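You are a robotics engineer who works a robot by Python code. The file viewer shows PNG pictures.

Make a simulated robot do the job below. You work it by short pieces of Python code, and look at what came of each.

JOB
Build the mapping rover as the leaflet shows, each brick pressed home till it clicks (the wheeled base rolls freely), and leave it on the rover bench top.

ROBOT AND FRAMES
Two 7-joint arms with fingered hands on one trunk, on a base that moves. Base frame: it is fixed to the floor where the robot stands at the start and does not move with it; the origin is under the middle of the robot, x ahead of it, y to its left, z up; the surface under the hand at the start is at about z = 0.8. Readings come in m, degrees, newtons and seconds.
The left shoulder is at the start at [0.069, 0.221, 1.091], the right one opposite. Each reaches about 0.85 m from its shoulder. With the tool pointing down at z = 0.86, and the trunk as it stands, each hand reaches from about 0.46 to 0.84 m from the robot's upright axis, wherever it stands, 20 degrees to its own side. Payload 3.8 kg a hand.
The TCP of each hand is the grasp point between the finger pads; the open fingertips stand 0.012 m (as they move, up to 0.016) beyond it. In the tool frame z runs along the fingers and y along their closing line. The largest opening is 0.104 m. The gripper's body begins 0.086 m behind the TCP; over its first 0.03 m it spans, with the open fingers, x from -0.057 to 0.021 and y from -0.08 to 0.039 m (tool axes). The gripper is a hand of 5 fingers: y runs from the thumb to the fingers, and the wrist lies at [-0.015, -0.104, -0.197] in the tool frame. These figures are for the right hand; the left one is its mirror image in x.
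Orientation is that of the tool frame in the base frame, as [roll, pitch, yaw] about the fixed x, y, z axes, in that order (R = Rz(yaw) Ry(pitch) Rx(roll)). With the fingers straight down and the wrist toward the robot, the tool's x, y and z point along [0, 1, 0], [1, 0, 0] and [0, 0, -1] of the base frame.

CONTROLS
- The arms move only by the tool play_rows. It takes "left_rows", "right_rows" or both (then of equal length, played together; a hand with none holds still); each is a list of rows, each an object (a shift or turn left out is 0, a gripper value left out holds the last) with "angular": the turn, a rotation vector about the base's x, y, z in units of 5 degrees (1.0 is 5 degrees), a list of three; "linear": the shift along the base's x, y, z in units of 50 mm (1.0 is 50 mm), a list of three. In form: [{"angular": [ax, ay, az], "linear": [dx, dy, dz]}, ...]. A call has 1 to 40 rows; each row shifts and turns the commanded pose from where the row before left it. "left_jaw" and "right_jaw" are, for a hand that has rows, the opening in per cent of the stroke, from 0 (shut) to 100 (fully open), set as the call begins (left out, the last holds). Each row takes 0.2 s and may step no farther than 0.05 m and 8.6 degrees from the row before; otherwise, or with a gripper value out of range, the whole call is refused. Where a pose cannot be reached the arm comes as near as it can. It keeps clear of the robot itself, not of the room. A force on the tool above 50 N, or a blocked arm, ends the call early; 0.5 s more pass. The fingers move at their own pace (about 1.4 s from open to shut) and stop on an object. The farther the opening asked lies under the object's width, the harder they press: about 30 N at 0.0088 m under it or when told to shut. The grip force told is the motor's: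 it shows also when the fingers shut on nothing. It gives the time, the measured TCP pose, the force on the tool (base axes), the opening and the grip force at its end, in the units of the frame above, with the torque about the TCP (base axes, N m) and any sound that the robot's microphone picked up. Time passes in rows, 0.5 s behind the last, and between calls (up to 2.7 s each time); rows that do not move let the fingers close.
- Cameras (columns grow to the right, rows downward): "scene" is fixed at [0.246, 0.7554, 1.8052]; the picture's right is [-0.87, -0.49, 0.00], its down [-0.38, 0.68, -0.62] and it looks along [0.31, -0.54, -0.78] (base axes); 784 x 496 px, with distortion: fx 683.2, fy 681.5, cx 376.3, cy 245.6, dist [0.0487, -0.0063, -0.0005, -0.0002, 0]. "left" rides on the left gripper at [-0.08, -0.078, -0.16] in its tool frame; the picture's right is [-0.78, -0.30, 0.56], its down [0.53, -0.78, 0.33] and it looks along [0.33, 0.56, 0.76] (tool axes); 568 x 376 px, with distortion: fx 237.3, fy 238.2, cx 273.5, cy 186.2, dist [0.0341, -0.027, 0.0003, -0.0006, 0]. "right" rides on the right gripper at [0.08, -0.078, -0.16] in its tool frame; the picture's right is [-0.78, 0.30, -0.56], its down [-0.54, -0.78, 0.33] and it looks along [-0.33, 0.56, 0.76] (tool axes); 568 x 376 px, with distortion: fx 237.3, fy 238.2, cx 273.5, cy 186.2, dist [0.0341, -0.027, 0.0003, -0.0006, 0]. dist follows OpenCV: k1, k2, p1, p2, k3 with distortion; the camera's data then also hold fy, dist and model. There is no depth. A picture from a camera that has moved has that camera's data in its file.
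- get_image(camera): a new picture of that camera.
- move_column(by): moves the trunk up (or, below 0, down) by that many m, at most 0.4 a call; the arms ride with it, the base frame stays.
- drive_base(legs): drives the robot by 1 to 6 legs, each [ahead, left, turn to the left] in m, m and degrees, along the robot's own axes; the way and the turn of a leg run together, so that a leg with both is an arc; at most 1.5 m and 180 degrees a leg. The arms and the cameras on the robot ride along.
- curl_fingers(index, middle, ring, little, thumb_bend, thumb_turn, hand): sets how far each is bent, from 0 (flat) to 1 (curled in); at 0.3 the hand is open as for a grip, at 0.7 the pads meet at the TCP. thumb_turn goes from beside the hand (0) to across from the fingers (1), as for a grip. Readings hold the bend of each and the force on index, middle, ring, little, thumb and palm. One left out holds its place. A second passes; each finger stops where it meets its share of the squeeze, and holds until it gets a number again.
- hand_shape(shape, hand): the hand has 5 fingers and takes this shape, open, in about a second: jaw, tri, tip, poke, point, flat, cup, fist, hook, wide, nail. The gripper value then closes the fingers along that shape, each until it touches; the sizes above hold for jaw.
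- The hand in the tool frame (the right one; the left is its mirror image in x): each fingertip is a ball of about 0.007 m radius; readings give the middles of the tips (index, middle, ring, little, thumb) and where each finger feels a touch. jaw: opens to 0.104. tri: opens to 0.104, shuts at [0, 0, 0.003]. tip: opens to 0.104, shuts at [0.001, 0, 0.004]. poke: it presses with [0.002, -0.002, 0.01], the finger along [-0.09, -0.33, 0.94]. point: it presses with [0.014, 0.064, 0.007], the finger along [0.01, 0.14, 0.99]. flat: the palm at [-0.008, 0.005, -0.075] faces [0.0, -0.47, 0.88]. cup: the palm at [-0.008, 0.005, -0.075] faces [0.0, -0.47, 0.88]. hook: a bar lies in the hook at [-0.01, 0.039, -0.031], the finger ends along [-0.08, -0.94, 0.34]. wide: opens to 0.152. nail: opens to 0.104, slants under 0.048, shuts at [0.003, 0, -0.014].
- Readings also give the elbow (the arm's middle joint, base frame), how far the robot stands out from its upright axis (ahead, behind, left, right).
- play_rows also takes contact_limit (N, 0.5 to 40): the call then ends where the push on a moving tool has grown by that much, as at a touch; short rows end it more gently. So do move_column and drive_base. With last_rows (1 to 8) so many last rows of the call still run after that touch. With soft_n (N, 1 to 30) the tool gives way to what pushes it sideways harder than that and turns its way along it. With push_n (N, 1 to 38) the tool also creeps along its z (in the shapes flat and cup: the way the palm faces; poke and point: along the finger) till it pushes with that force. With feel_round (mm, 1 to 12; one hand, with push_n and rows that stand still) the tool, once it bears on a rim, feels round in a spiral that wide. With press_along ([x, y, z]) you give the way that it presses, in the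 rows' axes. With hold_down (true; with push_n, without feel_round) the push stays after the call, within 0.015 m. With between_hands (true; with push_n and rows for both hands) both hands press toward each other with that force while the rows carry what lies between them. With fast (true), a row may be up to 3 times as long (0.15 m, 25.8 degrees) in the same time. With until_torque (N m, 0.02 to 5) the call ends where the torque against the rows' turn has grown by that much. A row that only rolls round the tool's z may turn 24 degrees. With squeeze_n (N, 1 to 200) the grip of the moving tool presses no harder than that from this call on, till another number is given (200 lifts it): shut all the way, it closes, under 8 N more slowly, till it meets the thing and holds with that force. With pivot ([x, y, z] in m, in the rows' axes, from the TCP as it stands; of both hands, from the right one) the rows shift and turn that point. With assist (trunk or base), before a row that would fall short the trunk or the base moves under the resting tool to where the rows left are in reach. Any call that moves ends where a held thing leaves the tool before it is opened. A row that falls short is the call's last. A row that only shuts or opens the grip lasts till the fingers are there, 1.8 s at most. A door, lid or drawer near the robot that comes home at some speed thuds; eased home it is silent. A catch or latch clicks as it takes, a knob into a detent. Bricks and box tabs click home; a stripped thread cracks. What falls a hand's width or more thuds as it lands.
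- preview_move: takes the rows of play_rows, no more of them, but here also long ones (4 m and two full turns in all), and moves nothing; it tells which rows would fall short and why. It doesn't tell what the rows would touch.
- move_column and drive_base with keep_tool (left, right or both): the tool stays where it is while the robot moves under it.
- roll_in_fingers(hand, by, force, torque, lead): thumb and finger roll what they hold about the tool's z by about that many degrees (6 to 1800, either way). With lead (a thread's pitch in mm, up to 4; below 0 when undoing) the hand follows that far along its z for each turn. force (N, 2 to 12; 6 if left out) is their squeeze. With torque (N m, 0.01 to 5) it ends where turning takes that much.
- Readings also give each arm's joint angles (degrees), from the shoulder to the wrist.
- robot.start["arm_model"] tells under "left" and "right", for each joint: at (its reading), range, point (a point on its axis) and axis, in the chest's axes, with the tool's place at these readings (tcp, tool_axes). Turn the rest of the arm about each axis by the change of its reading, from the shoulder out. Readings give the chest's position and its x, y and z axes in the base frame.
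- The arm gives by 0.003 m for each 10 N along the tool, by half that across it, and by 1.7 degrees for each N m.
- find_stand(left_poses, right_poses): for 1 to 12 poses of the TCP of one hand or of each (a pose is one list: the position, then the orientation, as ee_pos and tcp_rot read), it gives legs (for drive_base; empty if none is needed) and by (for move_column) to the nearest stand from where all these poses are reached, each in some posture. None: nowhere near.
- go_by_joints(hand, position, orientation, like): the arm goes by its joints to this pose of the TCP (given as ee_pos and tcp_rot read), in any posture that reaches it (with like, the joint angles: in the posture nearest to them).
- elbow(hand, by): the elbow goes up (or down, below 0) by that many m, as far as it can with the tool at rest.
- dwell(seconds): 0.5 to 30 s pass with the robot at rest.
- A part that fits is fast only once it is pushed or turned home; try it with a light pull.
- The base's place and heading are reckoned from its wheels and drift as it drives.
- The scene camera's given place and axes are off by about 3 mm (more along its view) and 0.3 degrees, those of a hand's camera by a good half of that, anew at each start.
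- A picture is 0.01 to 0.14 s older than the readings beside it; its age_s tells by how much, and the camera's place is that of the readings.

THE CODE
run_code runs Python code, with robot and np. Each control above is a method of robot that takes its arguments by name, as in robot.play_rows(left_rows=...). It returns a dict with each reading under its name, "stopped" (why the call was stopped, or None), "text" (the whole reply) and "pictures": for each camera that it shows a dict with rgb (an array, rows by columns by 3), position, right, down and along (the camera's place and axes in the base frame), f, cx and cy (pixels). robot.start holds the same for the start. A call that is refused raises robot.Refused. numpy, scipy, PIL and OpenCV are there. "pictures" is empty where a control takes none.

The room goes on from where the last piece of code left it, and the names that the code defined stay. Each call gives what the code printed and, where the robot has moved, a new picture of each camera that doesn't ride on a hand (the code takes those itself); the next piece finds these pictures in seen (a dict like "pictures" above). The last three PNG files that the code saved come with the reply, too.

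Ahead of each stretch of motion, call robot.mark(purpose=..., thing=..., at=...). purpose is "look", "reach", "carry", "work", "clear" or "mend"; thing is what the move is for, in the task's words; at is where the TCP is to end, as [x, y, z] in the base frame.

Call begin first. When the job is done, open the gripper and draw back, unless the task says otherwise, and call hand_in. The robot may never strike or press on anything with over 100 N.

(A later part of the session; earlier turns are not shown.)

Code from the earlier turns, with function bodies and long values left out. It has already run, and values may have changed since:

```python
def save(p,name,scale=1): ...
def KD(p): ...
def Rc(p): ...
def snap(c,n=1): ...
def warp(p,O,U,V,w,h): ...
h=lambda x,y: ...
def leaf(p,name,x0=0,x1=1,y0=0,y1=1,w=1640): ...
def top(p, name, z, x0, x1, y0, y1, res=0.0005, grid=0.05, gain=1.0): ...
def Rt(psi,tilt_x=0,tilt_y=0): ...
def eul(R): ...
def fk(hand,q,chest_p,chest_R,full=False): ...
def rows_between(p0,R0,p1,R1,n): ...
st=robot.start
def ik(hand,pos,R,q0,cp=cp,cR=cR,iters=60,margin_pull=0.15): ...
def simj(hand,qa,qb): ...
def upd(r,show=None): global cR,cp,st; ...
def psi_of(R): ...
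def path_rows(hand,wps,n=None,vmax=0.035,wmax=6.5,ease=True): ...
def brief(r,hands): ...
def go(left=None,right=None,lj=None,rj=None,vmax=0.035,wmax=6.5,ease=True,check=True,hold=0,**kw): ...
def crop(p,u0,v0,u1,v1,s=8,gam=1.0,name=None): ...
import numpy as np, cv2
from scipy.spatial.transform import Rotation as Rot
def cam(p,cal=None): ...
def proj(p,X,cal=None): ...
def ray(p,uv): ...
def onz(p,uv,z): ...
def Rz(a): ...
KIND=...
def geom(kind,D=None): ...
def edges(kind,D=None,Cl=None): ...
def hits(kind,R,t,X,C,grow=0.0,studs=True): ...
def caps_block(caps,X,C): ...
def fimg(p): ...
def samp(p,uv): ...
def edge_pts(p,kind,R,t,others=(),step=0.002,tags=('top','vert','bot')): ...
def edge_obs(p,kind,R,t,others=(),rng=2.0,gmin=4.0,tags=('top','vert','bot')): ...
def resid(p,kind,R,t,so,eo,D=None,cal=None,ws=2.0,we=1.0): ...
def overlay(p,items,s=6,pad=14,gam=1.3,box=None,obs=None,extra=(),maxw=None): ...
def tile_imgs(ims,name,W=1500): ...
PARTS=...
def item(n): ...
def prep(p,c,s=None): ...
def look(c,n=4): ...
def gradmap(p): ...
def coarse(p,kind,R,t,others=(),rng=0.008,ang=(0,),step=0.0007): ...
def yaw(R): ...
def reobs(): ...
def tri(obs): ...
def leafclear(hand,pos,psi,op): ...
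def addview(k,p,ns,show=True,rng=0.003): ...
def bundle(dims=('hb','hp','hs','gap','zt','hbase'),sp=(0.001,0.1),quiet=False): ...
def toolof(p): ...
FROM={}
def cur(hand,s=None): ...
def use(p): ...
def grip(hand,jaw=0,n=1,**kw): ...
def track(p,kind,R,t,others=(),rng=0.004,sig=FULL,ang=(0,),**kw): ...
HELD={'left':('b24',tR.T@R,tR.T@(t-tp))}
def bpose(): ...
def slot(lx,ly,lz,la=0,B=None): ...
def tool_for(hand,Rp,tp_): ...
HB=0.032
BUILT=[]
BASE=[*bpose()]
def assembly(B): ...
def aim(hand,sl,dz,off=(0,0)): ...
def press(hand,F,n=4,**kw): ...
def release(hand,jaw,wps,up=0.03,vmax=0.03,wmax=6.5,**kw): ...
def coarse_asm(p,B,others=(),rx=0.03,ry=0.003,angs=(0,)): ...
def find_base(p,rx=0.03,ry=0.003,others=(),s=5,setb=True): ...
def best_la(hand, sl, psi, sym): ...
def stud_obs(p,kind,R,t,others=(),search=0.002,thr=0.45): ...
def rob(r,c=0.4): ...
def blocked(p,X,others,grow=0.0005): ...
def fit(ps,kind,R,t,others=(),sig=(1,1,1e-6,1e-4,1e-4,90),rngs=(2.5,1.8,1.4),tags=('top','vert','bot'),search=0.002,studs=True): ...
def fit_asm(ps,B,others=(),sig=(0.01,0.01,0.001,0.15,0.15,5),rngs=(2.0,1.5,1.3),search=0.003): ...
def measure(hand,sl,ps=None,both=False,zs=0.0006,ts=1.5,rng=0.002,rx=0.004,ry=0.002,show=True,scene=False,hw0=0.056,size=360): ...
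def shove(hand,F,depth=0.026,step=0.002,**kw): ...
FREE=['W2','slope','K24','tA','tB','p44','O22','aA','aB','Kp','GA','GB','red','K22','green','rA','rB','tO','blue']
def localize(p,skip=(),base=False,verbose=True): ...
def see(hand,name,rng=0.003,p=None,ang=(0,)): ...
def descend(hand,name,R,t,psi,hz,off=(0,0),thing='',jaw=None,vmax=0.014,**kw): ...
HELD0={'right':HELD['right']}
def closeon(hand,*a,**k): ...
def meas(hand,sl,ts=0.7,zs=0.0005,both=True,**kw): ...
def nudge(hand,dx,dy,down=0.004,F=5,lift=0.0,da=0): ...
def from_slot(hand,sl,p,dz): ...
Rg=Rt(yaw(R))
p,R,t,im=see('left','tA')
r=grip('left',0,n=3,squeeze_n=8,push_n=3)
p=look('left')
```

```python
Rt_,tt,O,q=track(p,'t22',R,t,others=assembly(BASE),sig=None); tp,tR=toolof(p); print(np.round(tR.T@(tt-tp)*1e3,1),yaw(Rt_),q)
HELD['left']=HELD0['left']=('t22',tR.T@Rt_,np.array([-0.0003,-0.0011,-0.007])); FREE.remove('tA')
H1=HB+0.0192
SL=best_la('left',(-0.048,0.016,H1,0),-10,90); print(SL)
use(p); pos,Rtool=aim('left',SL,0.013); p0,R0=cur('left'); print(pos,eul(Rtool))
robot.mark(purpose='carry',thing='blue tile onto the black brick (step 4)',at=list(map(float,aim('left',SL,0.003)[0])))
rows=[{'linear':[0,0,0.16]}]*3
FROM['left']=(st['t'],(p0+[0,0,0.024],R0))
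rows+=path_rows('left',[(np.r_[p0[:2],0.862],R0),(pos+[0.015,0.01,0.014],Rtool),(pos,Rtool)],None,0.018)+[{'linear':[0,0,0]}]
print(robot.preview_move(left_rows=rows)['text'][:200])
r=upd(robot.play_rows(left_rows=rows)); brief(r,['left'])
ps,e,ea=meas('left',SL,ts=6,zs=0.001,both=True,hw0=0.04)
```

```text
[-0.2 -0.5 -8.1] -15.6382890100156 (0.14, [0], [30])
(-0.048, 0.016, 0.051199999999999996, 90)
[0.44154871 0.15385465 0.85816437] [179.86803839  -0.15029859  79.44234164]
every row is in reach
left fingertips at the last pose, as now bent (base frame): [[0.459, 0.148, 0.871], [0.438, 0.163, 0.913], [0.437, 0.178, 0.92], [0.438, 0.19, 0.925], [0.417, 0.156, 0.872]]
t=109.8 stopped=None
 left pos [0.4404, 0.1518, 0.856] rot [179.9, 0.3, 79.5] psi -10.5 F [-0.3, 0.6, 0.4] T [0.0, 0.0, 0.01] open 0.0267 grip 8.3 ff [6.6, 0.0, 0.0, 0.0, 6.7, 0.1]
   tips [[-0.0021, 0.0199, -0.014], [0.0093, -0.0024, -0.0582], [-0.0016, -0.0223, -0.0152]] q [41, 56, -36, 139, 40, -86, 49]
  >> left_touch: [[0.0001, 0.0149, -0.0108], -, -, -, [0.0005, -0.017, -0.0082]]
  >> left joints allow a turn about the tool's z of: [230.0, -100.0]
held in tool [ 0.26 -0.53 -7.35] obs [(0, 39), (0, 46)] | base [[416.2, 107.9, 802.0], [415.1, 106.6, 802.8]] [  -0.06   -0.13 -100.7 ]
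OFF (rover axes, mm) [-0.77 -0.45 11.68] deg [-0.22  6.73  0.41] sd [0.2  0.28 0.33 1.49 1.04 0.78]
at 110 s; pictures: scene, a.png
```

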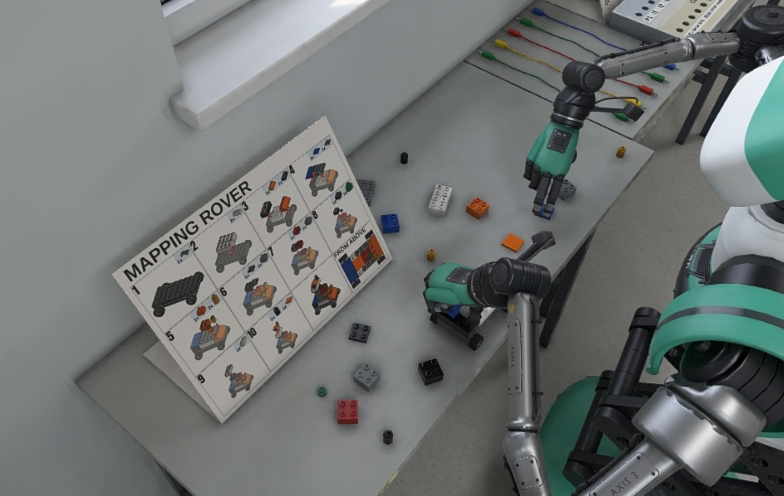

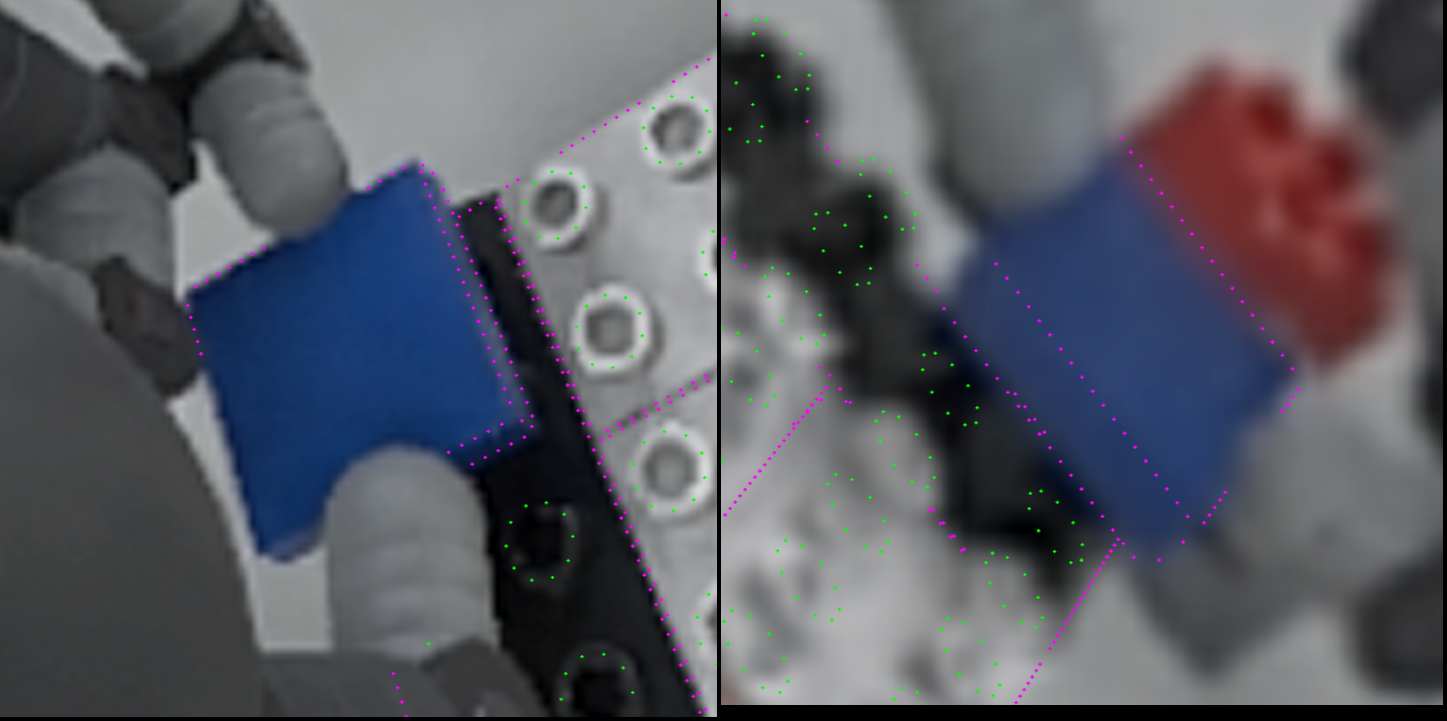

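```python
def aim2(hand,sl,dz,off=(0,0),hc=0.003,dyaw=True):
    # keep the tool's tilt; put the part's mid point over the slot, correct the heading only
    p0,R0=cur(hand); k,Rh,th=HELD[hand]; Rs,ts=slot(*sl,B=BASE); Rw=R0@Rh
    a=0 if (KIND[k][3]=='round' or not dyaw) else Rot.from_matrix(Rs@Rw.T).as_rotvec(degrees=True)[2]
    R1=Rz(a)@R0; c=th+Rh@[0,0,hc]
    return ts+BASE[0]@np.array([off[0],off[1],dz+hc])-R1@c,R1
r=go(left=[aim2('left',SL,0.0072)],vmax=0.004,hold=1)
ps,e,ea=meas('left',SL,ts=6,zs=0.001,both=True,hw0=0.04)
```

```text
t=110.6 stopped=None
 left pos [0.4396, 0.1515, 0.8535] rot [180.0, 0.3, 78.8] psi -11.2 F [-0.4, 0.2, -0.3] T [0.02, 0.03, 0.01] open 0.0267 grip 8.0 ff [6.7, 0.0, 0.0, 0.0, 6.7, 0.0]
   tips [[-0.0021, 0.0199, -0.014], [0.0093, -0.0024, -0.0582], [-0.0016, -0.0223, -0.0152]] q [41, 56, -36, 138, 40, -85, 48]
  >> left_touch: [[0.0004, 0.0154, -0.01], -, -, -, [0.0002, -0.0174, -0.0092]]
  >> left joints allow a turn about the tool's z of: [230.0, -100.0]
held in tool [ 0.17 -0.51 -7.2 ] obs [(0, 46), (0, 46)] | base [[416.1, 107.9, 802.0], [415.8, 107.4, 802.4]] [  -0.03   -0.12 -100.68]
OFF (rover axes, mm) [ 0.04 -0.7   6.94] deg [ 1.68  5.59 -1.06] sd [0.2  0.23 0.28 1.07 0.77 0.61]
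at 111 s; pictures: scene, a.png
```

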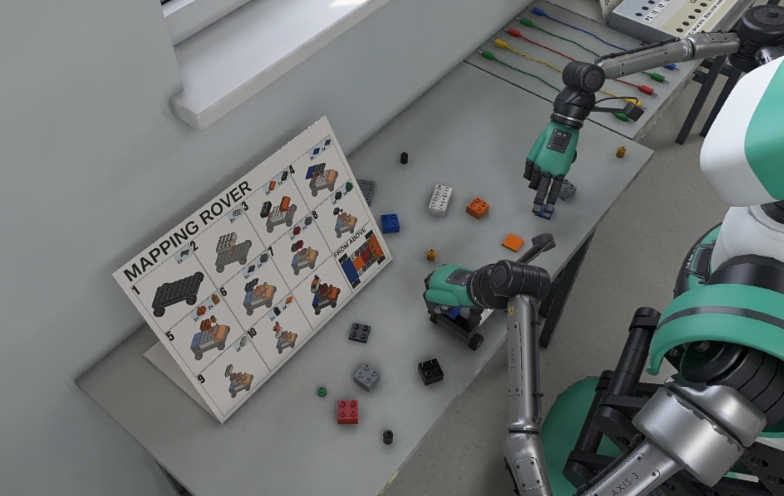

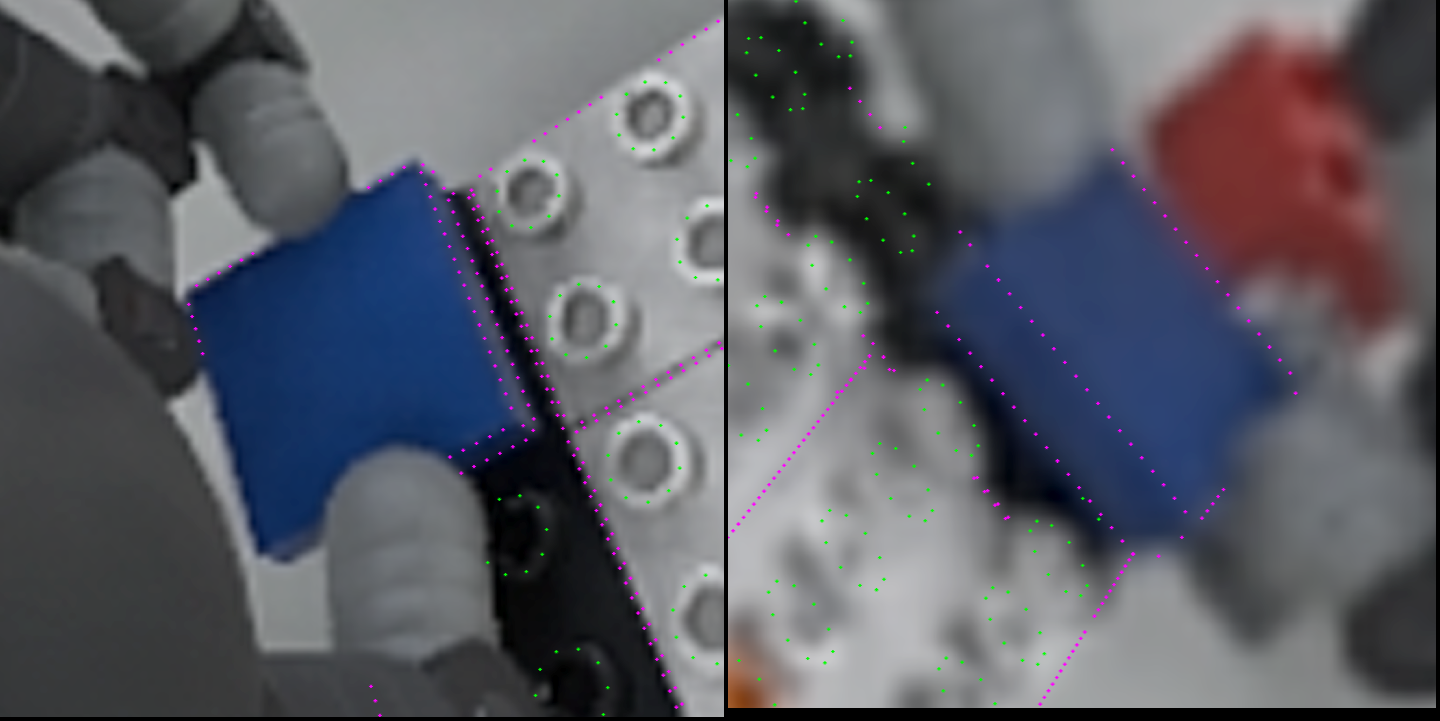

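```python
_prep=prep
def prep(p,c,s=None):
    p=_prep(p,c,s); s=s or st
    if c=='scene': return p
    caps=[]
    for hd in('left','right'):
        pos,R=(toolof(p) if hd==c else (np.array(s[hd+'_ee_pos']),Rot.from_euler('xyz',s[hd+'_tcp_rot'],degrees=True).as_matrix())); T=np.array(s[hd+'_fingertips'])
        sl=s[hd+'_shape']=='nail' and T[4][2]<-0.005
        def chain(pts,rs):
            for a,b,ra,rb in zip(pts[:-1],pts[1:],rs[:-1],rs[1:]):
                for f in np.linspace(0,1,7): caps.append((pos+R@(np.array(a)+(np.array(b)-a)*f),ra+(rb-ra)*f))
        for i in(0,1):
            if T[i][2]<-0.035:
                chain([T[i],[T[i][0],0.018,-0.042],[T[i][0],0.03,-0.055]],[0.0075,0.008,0.009]); continue
            if sl: chain([T[i],T[i]+[0,0.013,-0.012],T[i]+[0,0.022,-0.032]],[0.0076,0.0082,0.0095])
            else: chain([T[i],[T[i][0],0.040+0.35*T[i][1],-0.034]],[0.0078,0.0098])
        if sl: chain([T[4],T[4]+[0,-0.022,-0.018],[0,-0.048,-0.065],[0,-0.03,-0.1]],[0.008,0.0095,0.013,0.016])
        else: chain([T[4],[0,-0.034+0.12*T[4][1],-0.075]],[0.0082,0.016])
        if hd!=c: chain([[0,0.02,-0.07],[0,-0.03,-0.12],[0,-0.10,-0.2]],[0.035,0.04,0.04])
    p['caps']=caps; return p
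r=go(left=[aim2('left',SL,0.0062),aim2('left',SL,0.0005)],vmax=0.0015,contact_limit=3)
ps,e,ea=meas('left',SL,ts=6,zs=0.001,both=True,hw0=0.04)
```

```text
t=112.5 stopped=stopped in row 7 (left hand): the force on the tool changed by as much as was asked; the commanded pose now lies on the row's line, as far along as the tool got
 left pos [0.4408, 0.1512, 0.849] rot [179.6, 0.2, 80.1] psi -9.9 F [-0.9, 0.0, 1.5] T [-0.04, 0.02, -0.03] open 0.0271 grip 8.1 ff [6.9, 0.0, 0.1, 0.1, 7.7, 0.0]
   tips [[-0.0021, 0.0199, -0.014], [0.0093, -0.0024, -0.0582], [-0.0016, -0.0223, -0.0152]] q [40, 56, -37, 138, 38, -85, 50]
  >> left_touch: [[0.0, 0.0146, -0.0102], -, -, -, [0.0001, -0.0174, -0.0097]]
  >> left joints allow a turn about the tool's z of: [230.0, -100.0]
  >> stopped in row 7 (left hand): the force on the tool changed by as much as was asked; the commanded pose now lies on the row's line, as far along as the tool got
held in tool [-2.05 -0.85 -7.88] obs [(0, 48), (0, 39)] | base [[416.0, 108.4, 802.2], [415.7, 108.3, 802.0]] [  -0.05   -0.12 -100.23]
OFF (rover axes, mm) [ 2.06 -0.01  3.31] deg [0.79 1.19 0.12] sd [0.25 0.25 0.32 1.   0.83 0.62]
at 113 s; pictures: scene, a.png
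```

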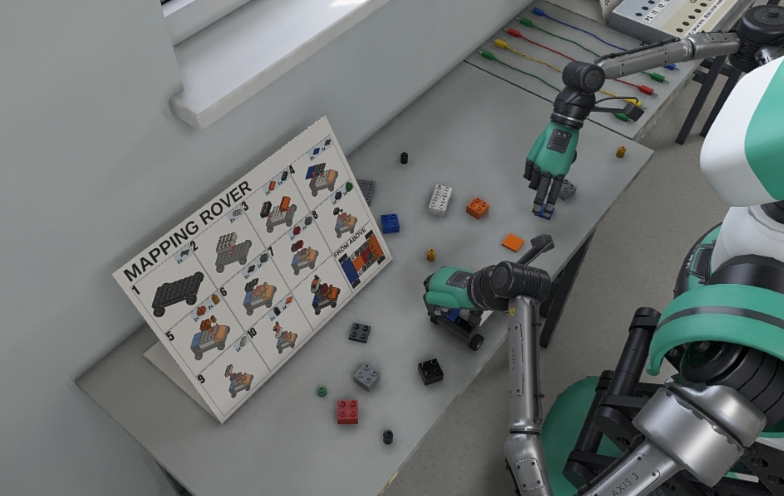

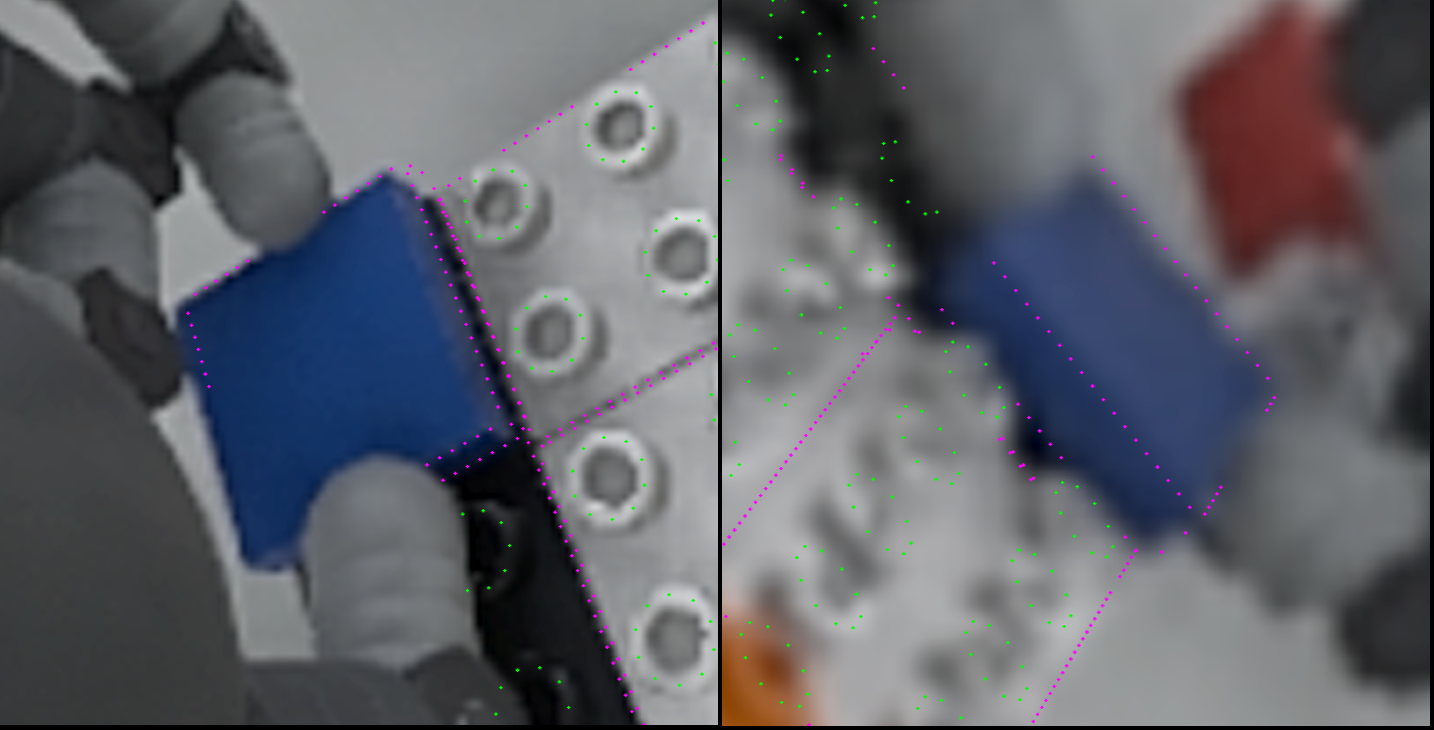

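```python
from_slot('left',SL,ps[0],0.0033)
ps,e,ea=measure('left',SL,ps,ts=6,zs=0.001,rng=0,rx=0,bs=0.0008,hw0=0.04)
```

```text
held in tool [ 0.2  -0.51 -7.28] obs [(0, 49), (0, 40)] | base [[416.0, 108.5, 802.3], [415.7, 108.4, 802.0]] [  -0.03   -0.1  -100.21]
OFF (rover axes, mm) [-0.18  0.35  2.64] deg [ 1.15  0.87 -0.14] sd [0.23 0.25 0.31 1.   0.78 0.58]
at 113 s; pictures: a.png
```

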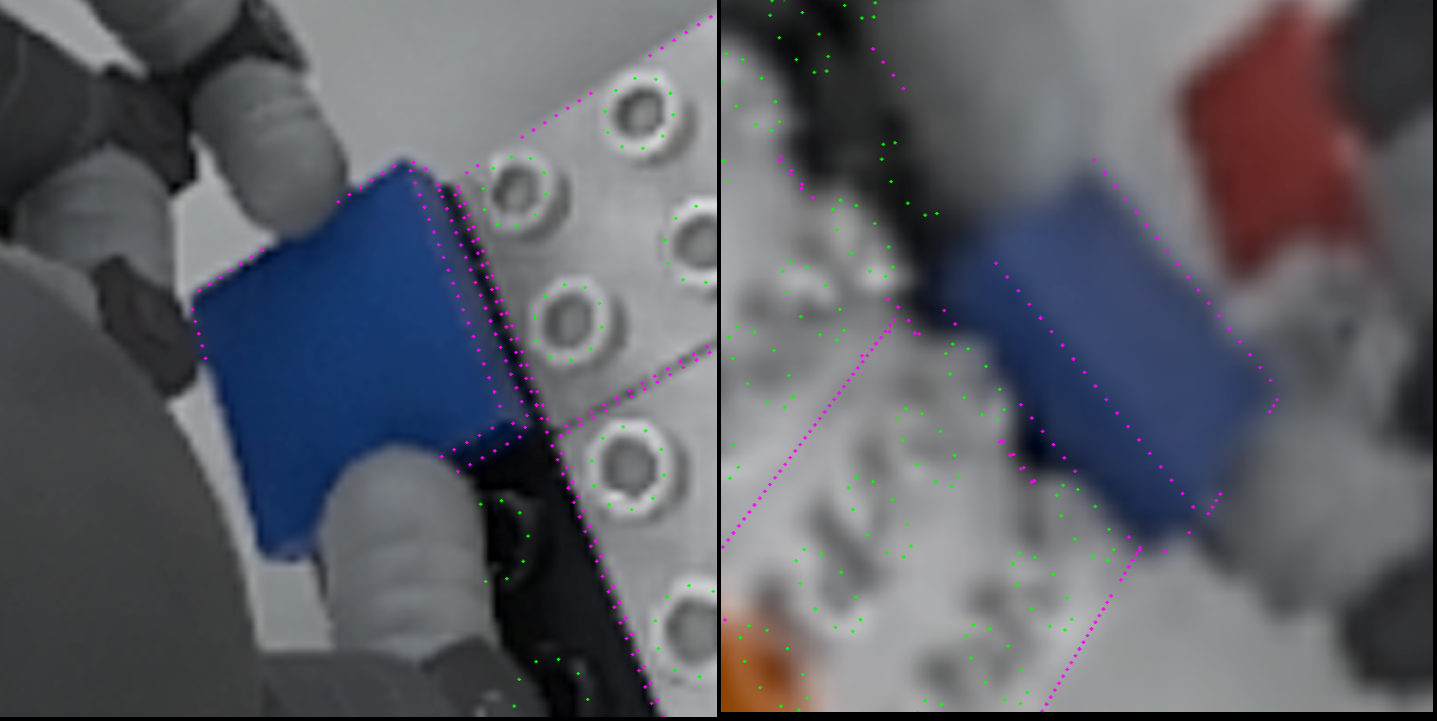

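```python
def loose(sl,kind,ps,dz=0.003,hw0=0.04,ts=3,zs=0.003,rx=0):
    """measure a part that lies on the assembly, not held"""
    hand=ps[0]['cam']; old=HELD.get(hand),HELD0.get(hand); HELD[hand]=(kind,None,None)
    for q in ps:
        if q['cam']!='scene': localize(q,verbose=False)
    from_slot(hand,sl,ps[0],dz); HELD0[hand]=HELD[hand]
    o=measure(hand,sl,ps,ts=ts,zs=zs,rng=0,rx=rx,bs=0.0008,hw0=hw0); HELD[hand],HELD0[hand]=old; return o
def lift_open(hand,jaw,h=0.013):
    rows=[{'linear':[0,0,0.0003/0.05]},{'linear':[0,0,0.001/0.05]}]+[{'linear':[0,0,(h-0.0013)/0.05/2]}]*2
    r=upd(robot.play_rows(**{hand+'_rows':rows,hand+'_jaw':jaw})); brief(r,[hand]); return r
robot.mark(purpose='work',thing='press the blue tile home (step 4)',at=list(map(float,cur('left')[0]+[0,0,0.004])))
r=lift_open('left',40)
ps,e,ea=loose(SL,'t22',[look('left'),look('right')])
```

```text
t=114.5 stopped=None
 left pos [0.4407, 0.1539, 0.8608] rot [179.6, 0.2, 80.2] psi -9.8 F [-0.4, 0.3, -0.5] T [-0.03, -0.02, 0.06] open 0.0416 grip 0.1 ff [0.0, 0.1, 0.1, 0.1, 0.0, 0.1]
   tips [[-0.0018, 0.0279, -0.0142], [0.0093, -0.0032, -0.0468], [-0.0006, -0.0291, -0.0154]] q [42, 56, -36, 139, 40, -87, 49]
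  >> left joints allow a turn about the tool's z of: [230.0, -100.0]
held in tool [-0.66 -0.89  4.97] obs [(0, 67), (0, 52)] | base [[416.8, 107.3, 801.2], [415.4, 108.0, 802.2]] [ -0.07  -0.07 -99.98]
OFF (rover axes, mm) [-0.17  0.29  2.74] deg [ 1.54  1.   -0.18] sd [0.21 0.2  0.3  0.85 0.68 0.55]
at 114 s; pictures: scene, a.png
```

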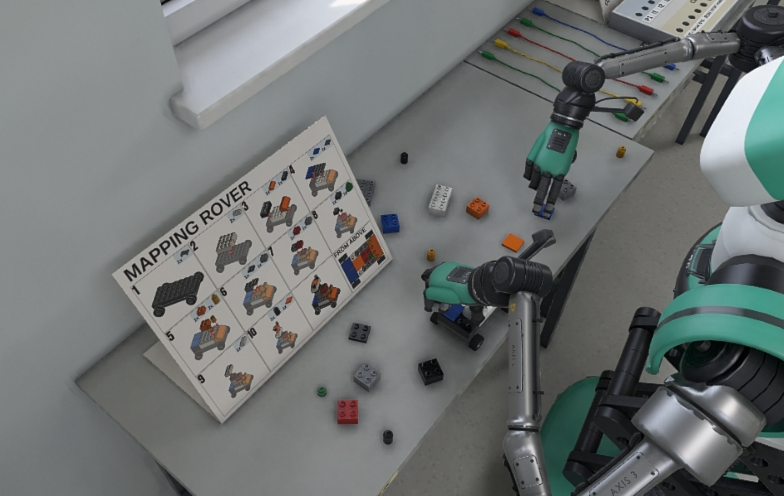

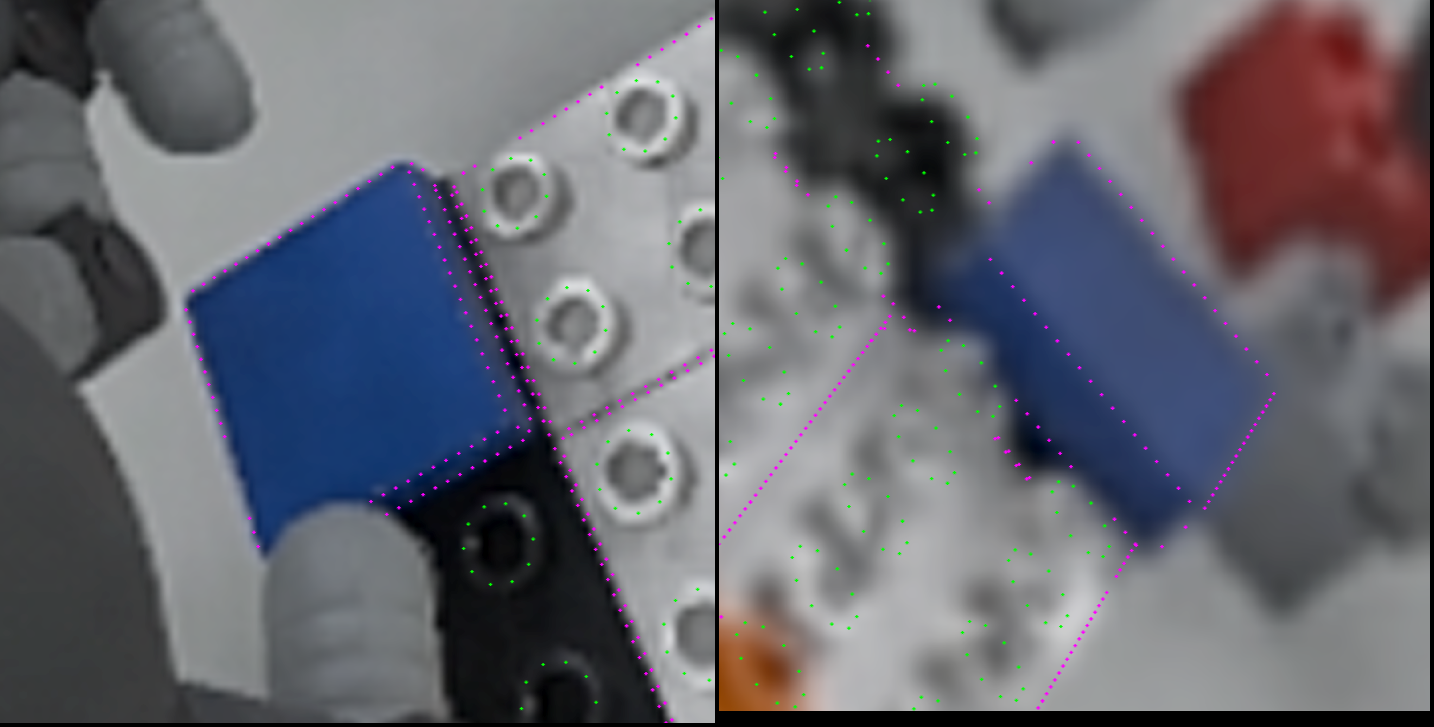

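```python
r=grip('left',0,squeeze_n=8)
r=shove('left',20,0.027,0.003)
ps,e,ea=loose(SL,'t22',[look('left'),look('right')],dz=0 if 'click' in r['text'] else 0.003)
```

```text
t=116.8 stopped=None
 left pos [0.4405, 0.1539, 0.8605] rot [179.6, 0.2, 80.2] psi -9.8 F [-0.3, 0.5, -0.1] T [0.03, 0.0, -0.02] open 0.0 grip 4.9 ff [0.0, 0.0, 0.0, 0.0, 0.0, 0.1]
   tips [[-0.0042, 0.0055, -0.0126], [0.0093, -0.0032, -0.0468], [-0.0021, -0.0081, -0.0136]] q [42, 56, -36, 139, 40, -87, 49]
  >> left_mean force: [0.0, 0.1, 0.11]
  >> right_mean force: [0.07, -0.27, 0.0]
  >> left joints allow a turn about the tool's z of: [230.0, -100.0]
t=119.1 stopped=stopped in row 9 (left hand): the force on the tool changed by as much as was asked; the commanded pose now lies on the row's line, as far along as the tool got
 left pos [0.442, 0.1516, 0.8506] rot [179.2, 0.4, 80.0] psi -10.0 F [1.6, -0.7, 2.8] T [-0.04, -0.02, 0.04] open 0.0 grip 7.9 ff [0.0, 0.1, 0.1, 0.0, 0.1, 0.0]
   tips [[-0.0038, 0.0029, -0.0154], [0.0081, -0.0018, -0.0589], [-0.0026, -0.0068, -0.0158]] q [40, 56, -36, 138, 38, -85, 50]
  >> left joints allow a turn about the tool's z of: [230.0, -100.0]
  >> heard: click
  >> stopped in row 9 (left hand): the force on the tool changed by as much as was asked; the commanded pose now lies on the row's line, as far along as the tool got
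held in tool [-1.59 -2.43 -3.26] obs [(0, 52), (0, 22)] | base [[416.4, 107.0, 801.0], [415.4, 107.2, 802.3]] [  -0.01   -0.1  -100.09]
OFF (rover axes, mm) [ 0.69 -0.27  0.42] deg [-0.16  2.48  0.7 ] sd [0.26 0.32 0.52 1.31 1.13 0.67]
at 119 s; pictures: scene, a.png
```

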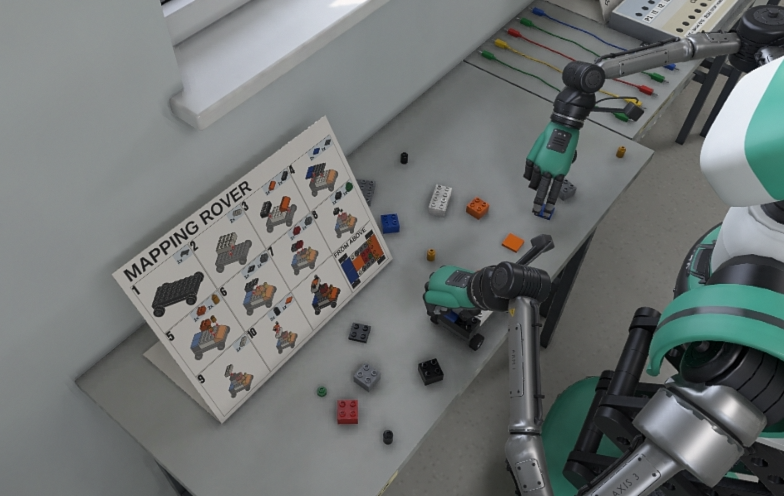

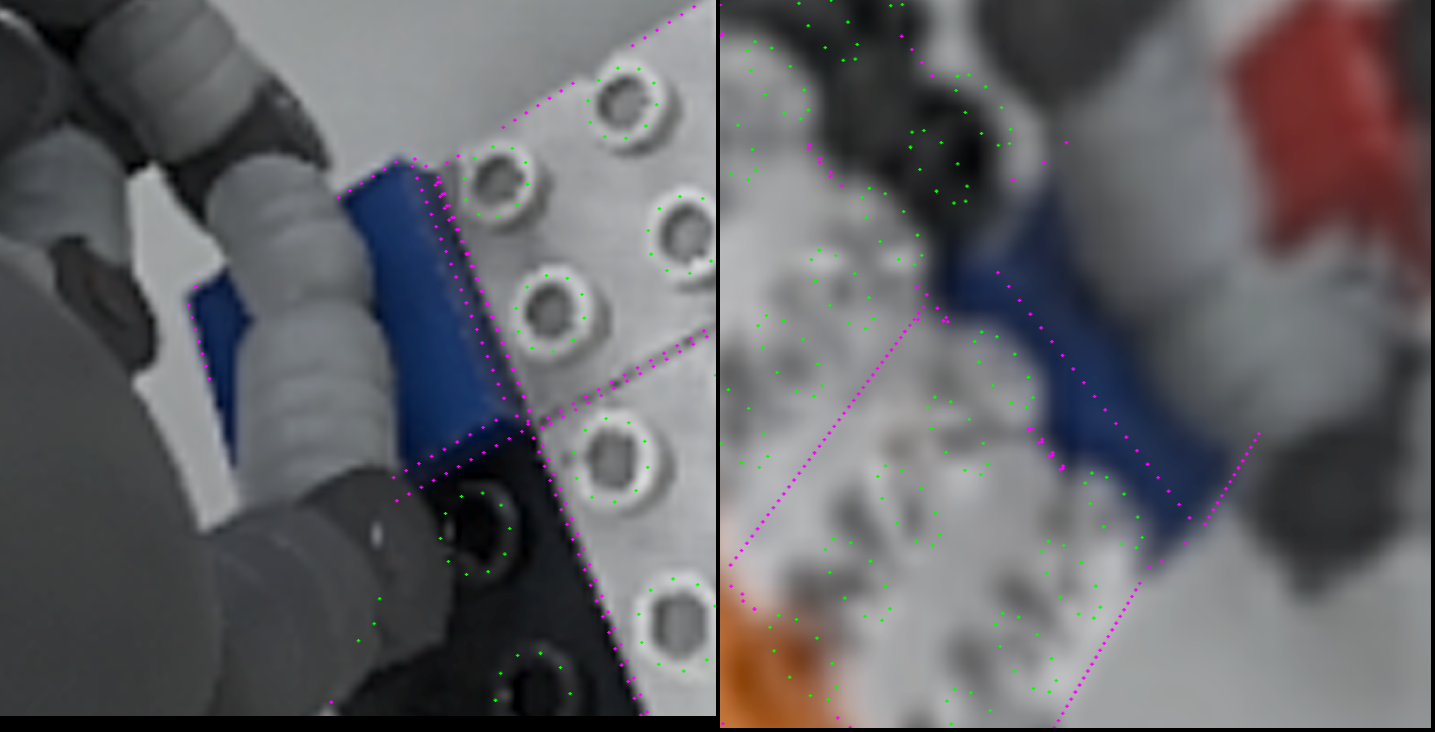

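```python
BUILT.append(('tA','t22',-0.048,0.016,H1,0))
robot.mark(purpose='clear',thing='blue tile, now on the rover',at=[0.50,0.275,0.89])
p0,R0=cur('left')
r=go(left=[(p0+[0,0.002,0.025],R0),([0.475,0.22,0.892],-50),([0.50,0.275,0.89],-92)],vmax=0.03,wmax=7.5)
def nail_down(hand,name,R,t,psi,jaw,thing):
    robot.mark(purpose='reach',thing=thing,at=[float(t[0]),float(t[1]),0.795])
    r=go(**{hand:[(t+[0,0,0.022],psi),(t+[0,0,0.006],psi)],hand[0]+'j':jaw},vmax=0.010,hold=1,squeeze_n=200)
    return see(hand,name)
robot.mark(purpose='reach',thing='second blue tile (step 4)',at=[0.3914,-0.1775,0.795])
r=upd(robot.hand_shape(shape='nail',hand='right'))
p,R,t,im=see('right','tB')
p,R,t,im=nail_down('right','tB',R,t,yaw(R)+90,42,'second blue tile (step 4)')
tile_imgs([im,find_base(look('left'),0.004)],'a.png')
```

```text
t=122.9 stopped=None
 left pos [0.4972, 0.2761, 0.8897] rot [-179.5, -0.1, -2.3] psi -92.3 F [-0.3, 0.4, 0.3] T [0.0, 0.01, -0.01] open 0.0 grip 7.8 ff [0.0, 0.0, 0.1, 0.0, 0.0, 0.1]
   tips [[-0.0036, 0.0023, -0.0142], [0.0081, -0.0018, -0.0589], [-0.002, -0.0075, -0.0158]] q [56, 54, -27, 92, 99, -98, -65]
  >> left joints allow a turn about the tool's z of: [120.0, -220.0]
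loc ['GB'] [ 0.08 -0.04 -0.23 -0.   -0.   -0.  ] sd [0.41 0.37 0.65]
tB shift [-0.2 -0. ] -0.2 (0.1, [0], [87]) in tool [ 0.1  1.7 48. ] psi 92.7
t=127.2 stopped=None
 right pos [0.3913, -0.1792, 0.809] rot [179.9, 0.0, -177.3] psi 92.7 F [0.4, -0.1, 0.4] T [-0.01, 0.02, -0.02] open 0.044 grip 0.1 ff [0.1, 0.0, 0.0, 0.0, 0.1, 0.0]
   tips [[0.0015, 0.0292, -0.0144], [-0.009, -0.0038, -0.0475], [0.0006, -0.0288, -0.0144]] q [85, 75, -87, 121, 111, -57, -58]
  >> right joints allow a turn about the tool's z of: [60.0, -150.0]
loc ['GB'] [-0.12  0.33 -0.64  0.01  0.02  0.03] sd [0.37 0.31 0.57]
tB shift [-0.2  0.4] 0.1 (0.11, [0], [71]) in tool [-0.5 -0.3  6.4] psi 92.7
left base [415.2 108.  801. ] [  0.1    0.05 -99.99] (0.13, 24, 277) moved [-0.8 -1.3 -0.1]
at 127 s; pictures: scene, a.png
```

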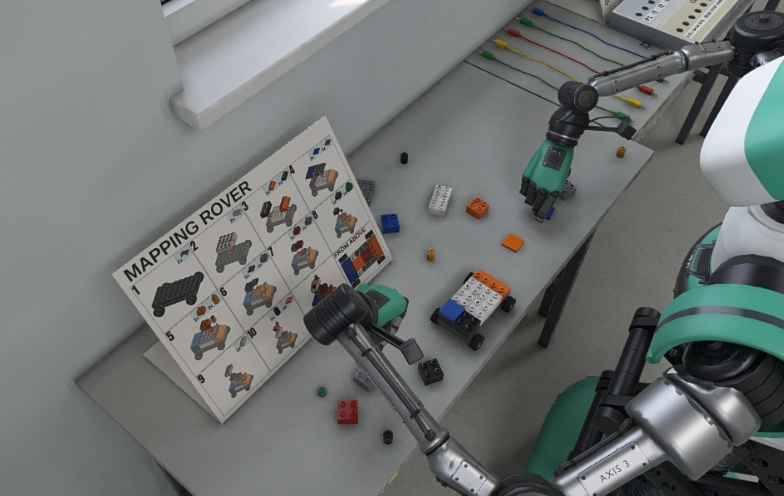

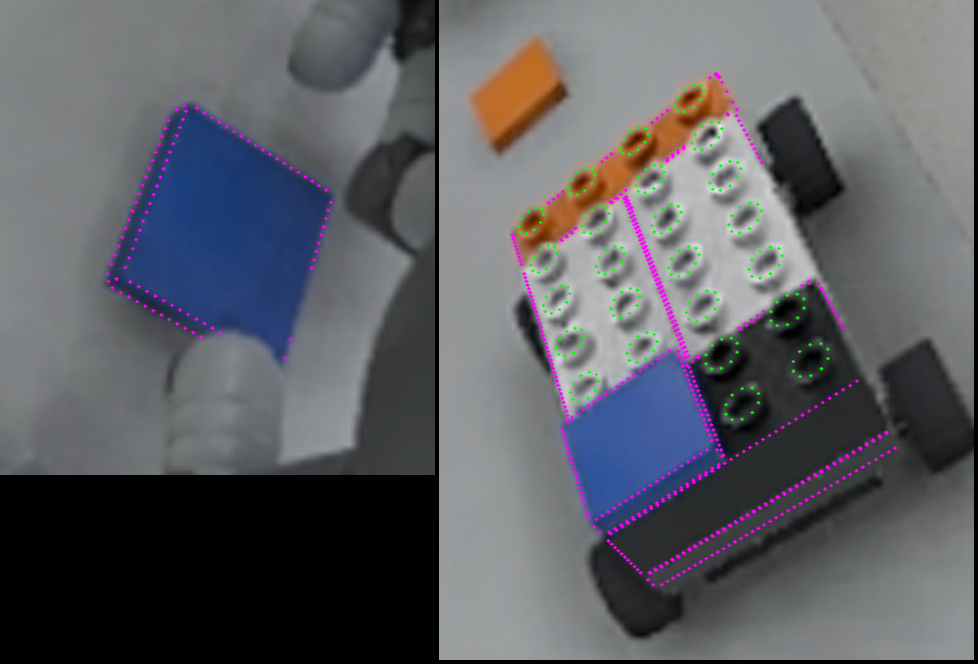

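```python
def nail_pick(hand,name,R,t,psi,sq=8,xo=None):
    xo=(0.001 if hand=='right' else -0.001) if xo is None else xo
    Rg=Rt(psi); g=t-Rg[:,0]*xo
    r=go(**{hand:[(g+[0,0,0.0],Rg),(g+[0,0,-0.012],Rg)]},vmax=0.004,contact_limit=3,ease=False)
    r=grip(hand,0,n=3,squeeze_n=sq,push_n=3)
    p=look(hand); localize(p,[name],verbose=False); kd=PARTS[name][0]
    R,t,O,q=track(p,kd,R,t,sig=None,rng=0.0025); tp,tR=toolof(p); th=tR.T@(t-tp); print('in tool',np.round(th*1e3,1),round(yaw(R),1),q)
    HELD[hand]=HELD0[hand]=(kd,tR.T@R,th); use(p)
    if name in FREE: FREE.remove(name)
    return p,overlay(p,[(kd,R,t)],s=5,pad=20)
def carry(hand,wps,vmax=0.033,wmax=7,pre=3):
    p0,R0=cur(hand); old=FROM.get(hand)
    rows=[{'linear':[0,0,0.16]}]*pre
    FROM[hand]=(st['t'],(p0+[0,0,0.008*pre],R0))
    rows=rows+path_rows(hand,wps,None,vmax,wmax)+[{'linear':[0,0,0]}]
    FROM[hand]=(st['t'],(p0,R0))
    pv=robot.preview_move(**{hand+'_rows':rows})
    if 'every row is in reach' not in pv['text']: print(pv['text']); raise RuntimeError('reach')
    r=upd(robot.play_rows(**{hand+'_rows':rows})); brief(r,[hand]); return r
p,im=nail_pick('right','tB',R,t,yaw(R)+90); tile_imgs([im],'b.png')
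assert 0.02<st['right_opening']<0.034 and st['right_finger_force']>5
SL=best_la('right',(-0.048,-0.016,H1,0),80,90); print(SL)
pos,Rtool=aim('right',SL,0.013,(0,-0.002)); p0,R0=cur('right')
robot.mark(purpose='carry',thing='second blue tile onto the black brick (step 4)',at=list(map(float,aim('right',SL,0.003)[0])))
r=carry('right',[(p0+[0,0.02,0.07],R0),([0.40,0.04,0.885],83),(pos+[0,-0.01,0.015],Rtool),(pos,Rtool)])
ps,e,ea=meas('right',SL,ts=6,zs=0.001,hw0=0.04,rng=0)
```

```text
t=128.9 stopped=stopped in row 5 (right hand): the force on the tool changed by as much as was asked; the commanded pose now lies on the row's line, as far along as the tool got
 right pos [0.3932, -0.1795, 0.7928] rot [-179.8, 0.1, -177.7] psi 92.3 F [0.6, 0.0, 3.0] T [0.05, 0.02, 0.01] open 0.0439 grip 0.1 ff [1.9, 0.1, 0.1, 0.0, 0.1, 0.0]
   tips [[0.0015, 0.0292, -0.0144], [-0.009, -0.0038, -0.0475], [0.0009, -0.0304, -0.0151]] q [83, 75, -88, 120, 109, -56, -58]
  >> right_touch: [[0.0045, 0.0248, -0.0072], -, -, -, -]
  >> right joints allow a turn about the tool's z of: [70.0, -150.0]
  >> stopped in row 5 (right hand): the force on the tool changed by as much as was asked; the commanded pose now lies on the row's line, as far along as the tool got
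t=131.2 stopped=None
 right pos [0.3922, -0.1791, 0.7936] rot [-179.7, 0.1, -177.7] psi 92.3 F [0.6, -0.5, 0.4] T [0.0, 0.02, 0.01] open 0.0262 grip 8.2 ff [8.3, 0.0, 0.0, 0.0, 8.7, 0.1]
   tips [[0.0038, 0.0195, -0.0147], [-0.0085, -0.0033, -0.0578], [0.0028, -0.0217, -0.0153]] q [83, 75, -88, 120, 109, -56, -58]
  >> left_mean force: [0.01, 0.27, 0.04]
  >> right_mean force: [-0.23, -0.61, 2.86]
  >> right_touch: [[0.0005, 0.0155, -0.01], -, -, -, [0.0, -0.0166, -0.0087]]
  >> right joints allow a turn about the tool's z of: [70.0, -150.0]
in tool [ 0.7 -0.4 -7.3] 3.3 (0.11, [0], [48])
(-0.048, -0.016, 0.051199999999999996, 90)
t=135.4 stopped=None
 right pos [0.4055, 0.1585, 0.8566] rot [180.0, 0.1, 169.2] psi 79.2 F [0.5, -0.1, 0.6] T [0.01, 0.06, 0.01] open 0.0257 grip 8.3 ff [7.5, 0.1, 0.0, 0.0, 7.5, 0.0]
   tips [[0.0025, 0.0197, -0.013], [-0.0091, -0.0026, -0.0595], [0.0028, -0.0217, -0.0153]] q [96, 16, -91, 103, 78, -52, 11]
  >> right_touch: [[0.0, 0.0153, -0.0085], -, -, -, [0.0004, -0.0164, -0.0092]]
  >> right joints allow a turn about the tool's z of: [140.0, -110.0]
held in tool [ 0.39 -0.62 -6.79] obs [(0, 46), (0, 16)] | base [[415.7, 107.0, 803.0], [415.8, 107.1, 801.9]] [  -0.05    0.   -100.08]
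OFF (rover axes, mm) [ 0.26 -2.84  9.94] deg [5.73 1.22 0.2 ] sd [0.3  0.24 0.54 1.23 1.76 0.63]
at 135 s; pictures: scene, b.png, a.png
```

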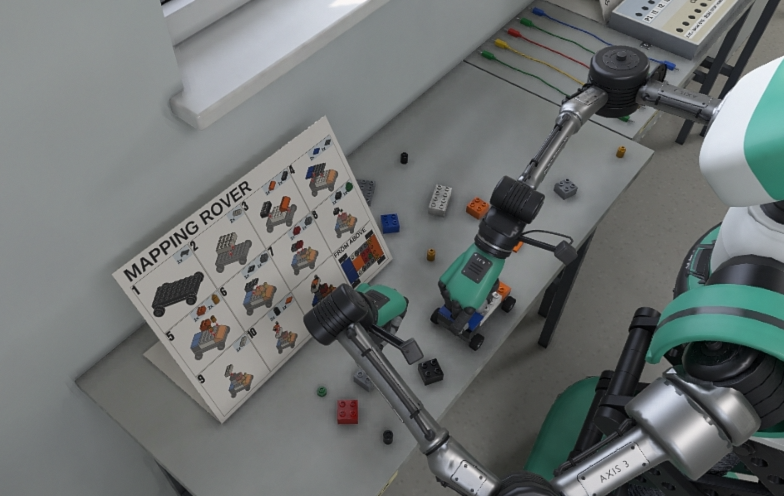

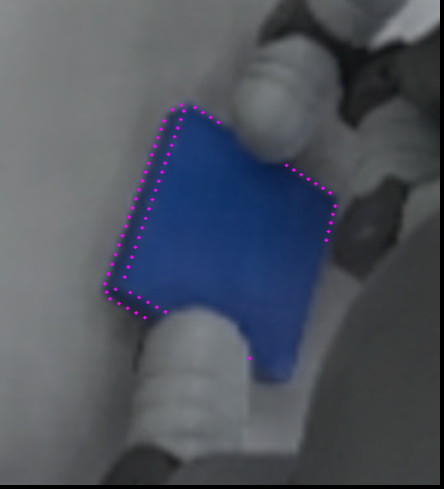

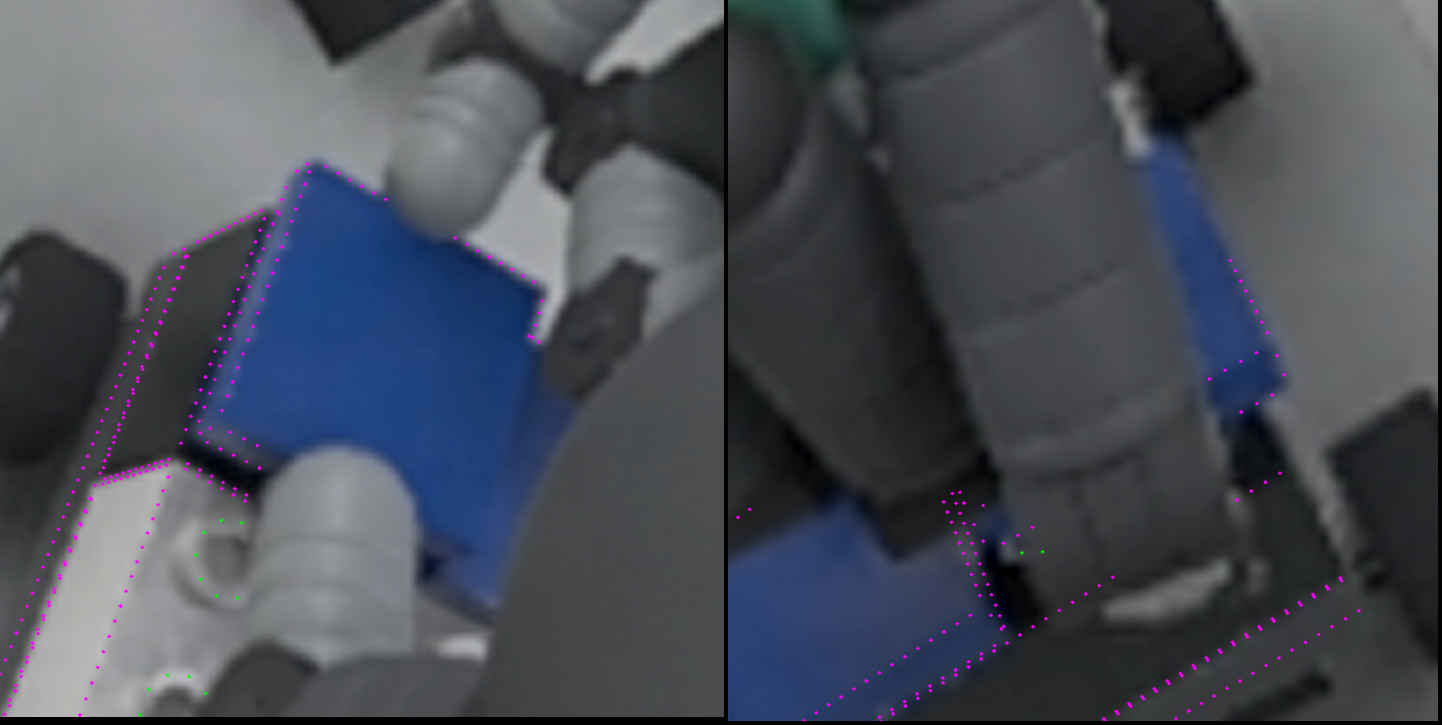

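```python
r=go(right=[aim2('right',SL,0.0072,(0,-0.0004))],vmax=0.003,hold=1)
ps,e,ea=meas('right',SL,ts=6,zs=0.001,hw0=0.04,rng=0,show=False)
if np.abs(e[:2]).max()<0.002:
    r=go(right=[aim2('right',SL,min(e[2]-0.0003,0.0064),(0,-0.0002)),aim2('right',SL,0.0005,(0,-0.0002))],vmax=0.0015,contact_limit=3)
    ps,e,ea=meas('right',SL,ts=6,zs=0.001,hw0=0.04,rng=0)
```

```text
t=136.3 stopped=None
 right pos [0.4087, 0.1582, 0.8538] rot [180.0, 0.1, 169.2] psi 79.2 F [0.5, 0.2, 0.3] T [-0.03, 0.02, -0.02] open 0.0253 grip 8.6 ff [8.3, 0.0, 0.0, 0.1, 8.4, 0.0]
   tips [[0.0025, 0.0197, -0.013], [-0.0091, -0.0026, -0.0595], [0.0005, -0.0219, -0.0138]] q [96, 16, -91, 103, 78, -52, 10]
  >> right_touch: [[-0.0017, 0.0147, -0.009], -, -, -, [-0.002, -0.0175, -0.0094]]
  >> right joints allow a turn about the tool's z of: [140.0, -110.0]
held in tool [ 0.   -1.25 -7.72] obs [(0, 50), (0, 12)] | base [[415.4, 106.9, 803.2], [415.4, 107.5, 802.4]] [  -0.08    0.03 -100.23]
OFF (rover axes, mm) [0.31 1.39 8.44] deg [13.06 -0.97  0.97] sd [0.32 0.25 0.57 1.51 1.83 0.7 ]
t=138.4 stopped=stopped in row 8 (right hand): the force on the tool changed by as much as was asked; the commanded pose now lies on the row's line, as far along as the tool got
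 right pos [0.4087, 0.1598, 0.8481] rot [-180.0, 0.0, 168.3] psi 78.3 F [0.9, 1.2, 2.0] T [-0.02, -0.01, 0.04] open 0.0253 grip 7.9 ff [8.7, 0.0, 0.1, 0.0, 8.9, 0.0]
   tips [[0.0025, 0.0197, -0.013], [-0.0091, -0.0026, -0.0595], [0.0017, -0.0217, -0.0155]] q [96, 16, -92, 103, 77, -52, 11]
  >> right_touch: [[-0.0007, 0.0151, -0.0093], -, -, -, [0.0, -0.0174, -0.009]]
  >> right joints allow a turn about the tool's z of: [140.0, -110.0]
  >> stopped in row 8 (right hand): the force on the tool changed by as much as was asked; the commanded pose now lies on the row's line, as far along as the tool got
held in tool [-0.28 -2.2  -7.71] obs [(0, 49), (0, 10)] | base [[415.6, 108.1, 802.6], [416.0, 108.0, 801.8]] [  -0.01   -0.03 -100.3 ]
OFF (rover axes, mm) [1.17 0.61 3.39] deg [14.26  0.93 -1.06] sd [0.35 0.27 0.58 1.78 2.01 0.76]
at 138 s; pictures: scene, a.png
```

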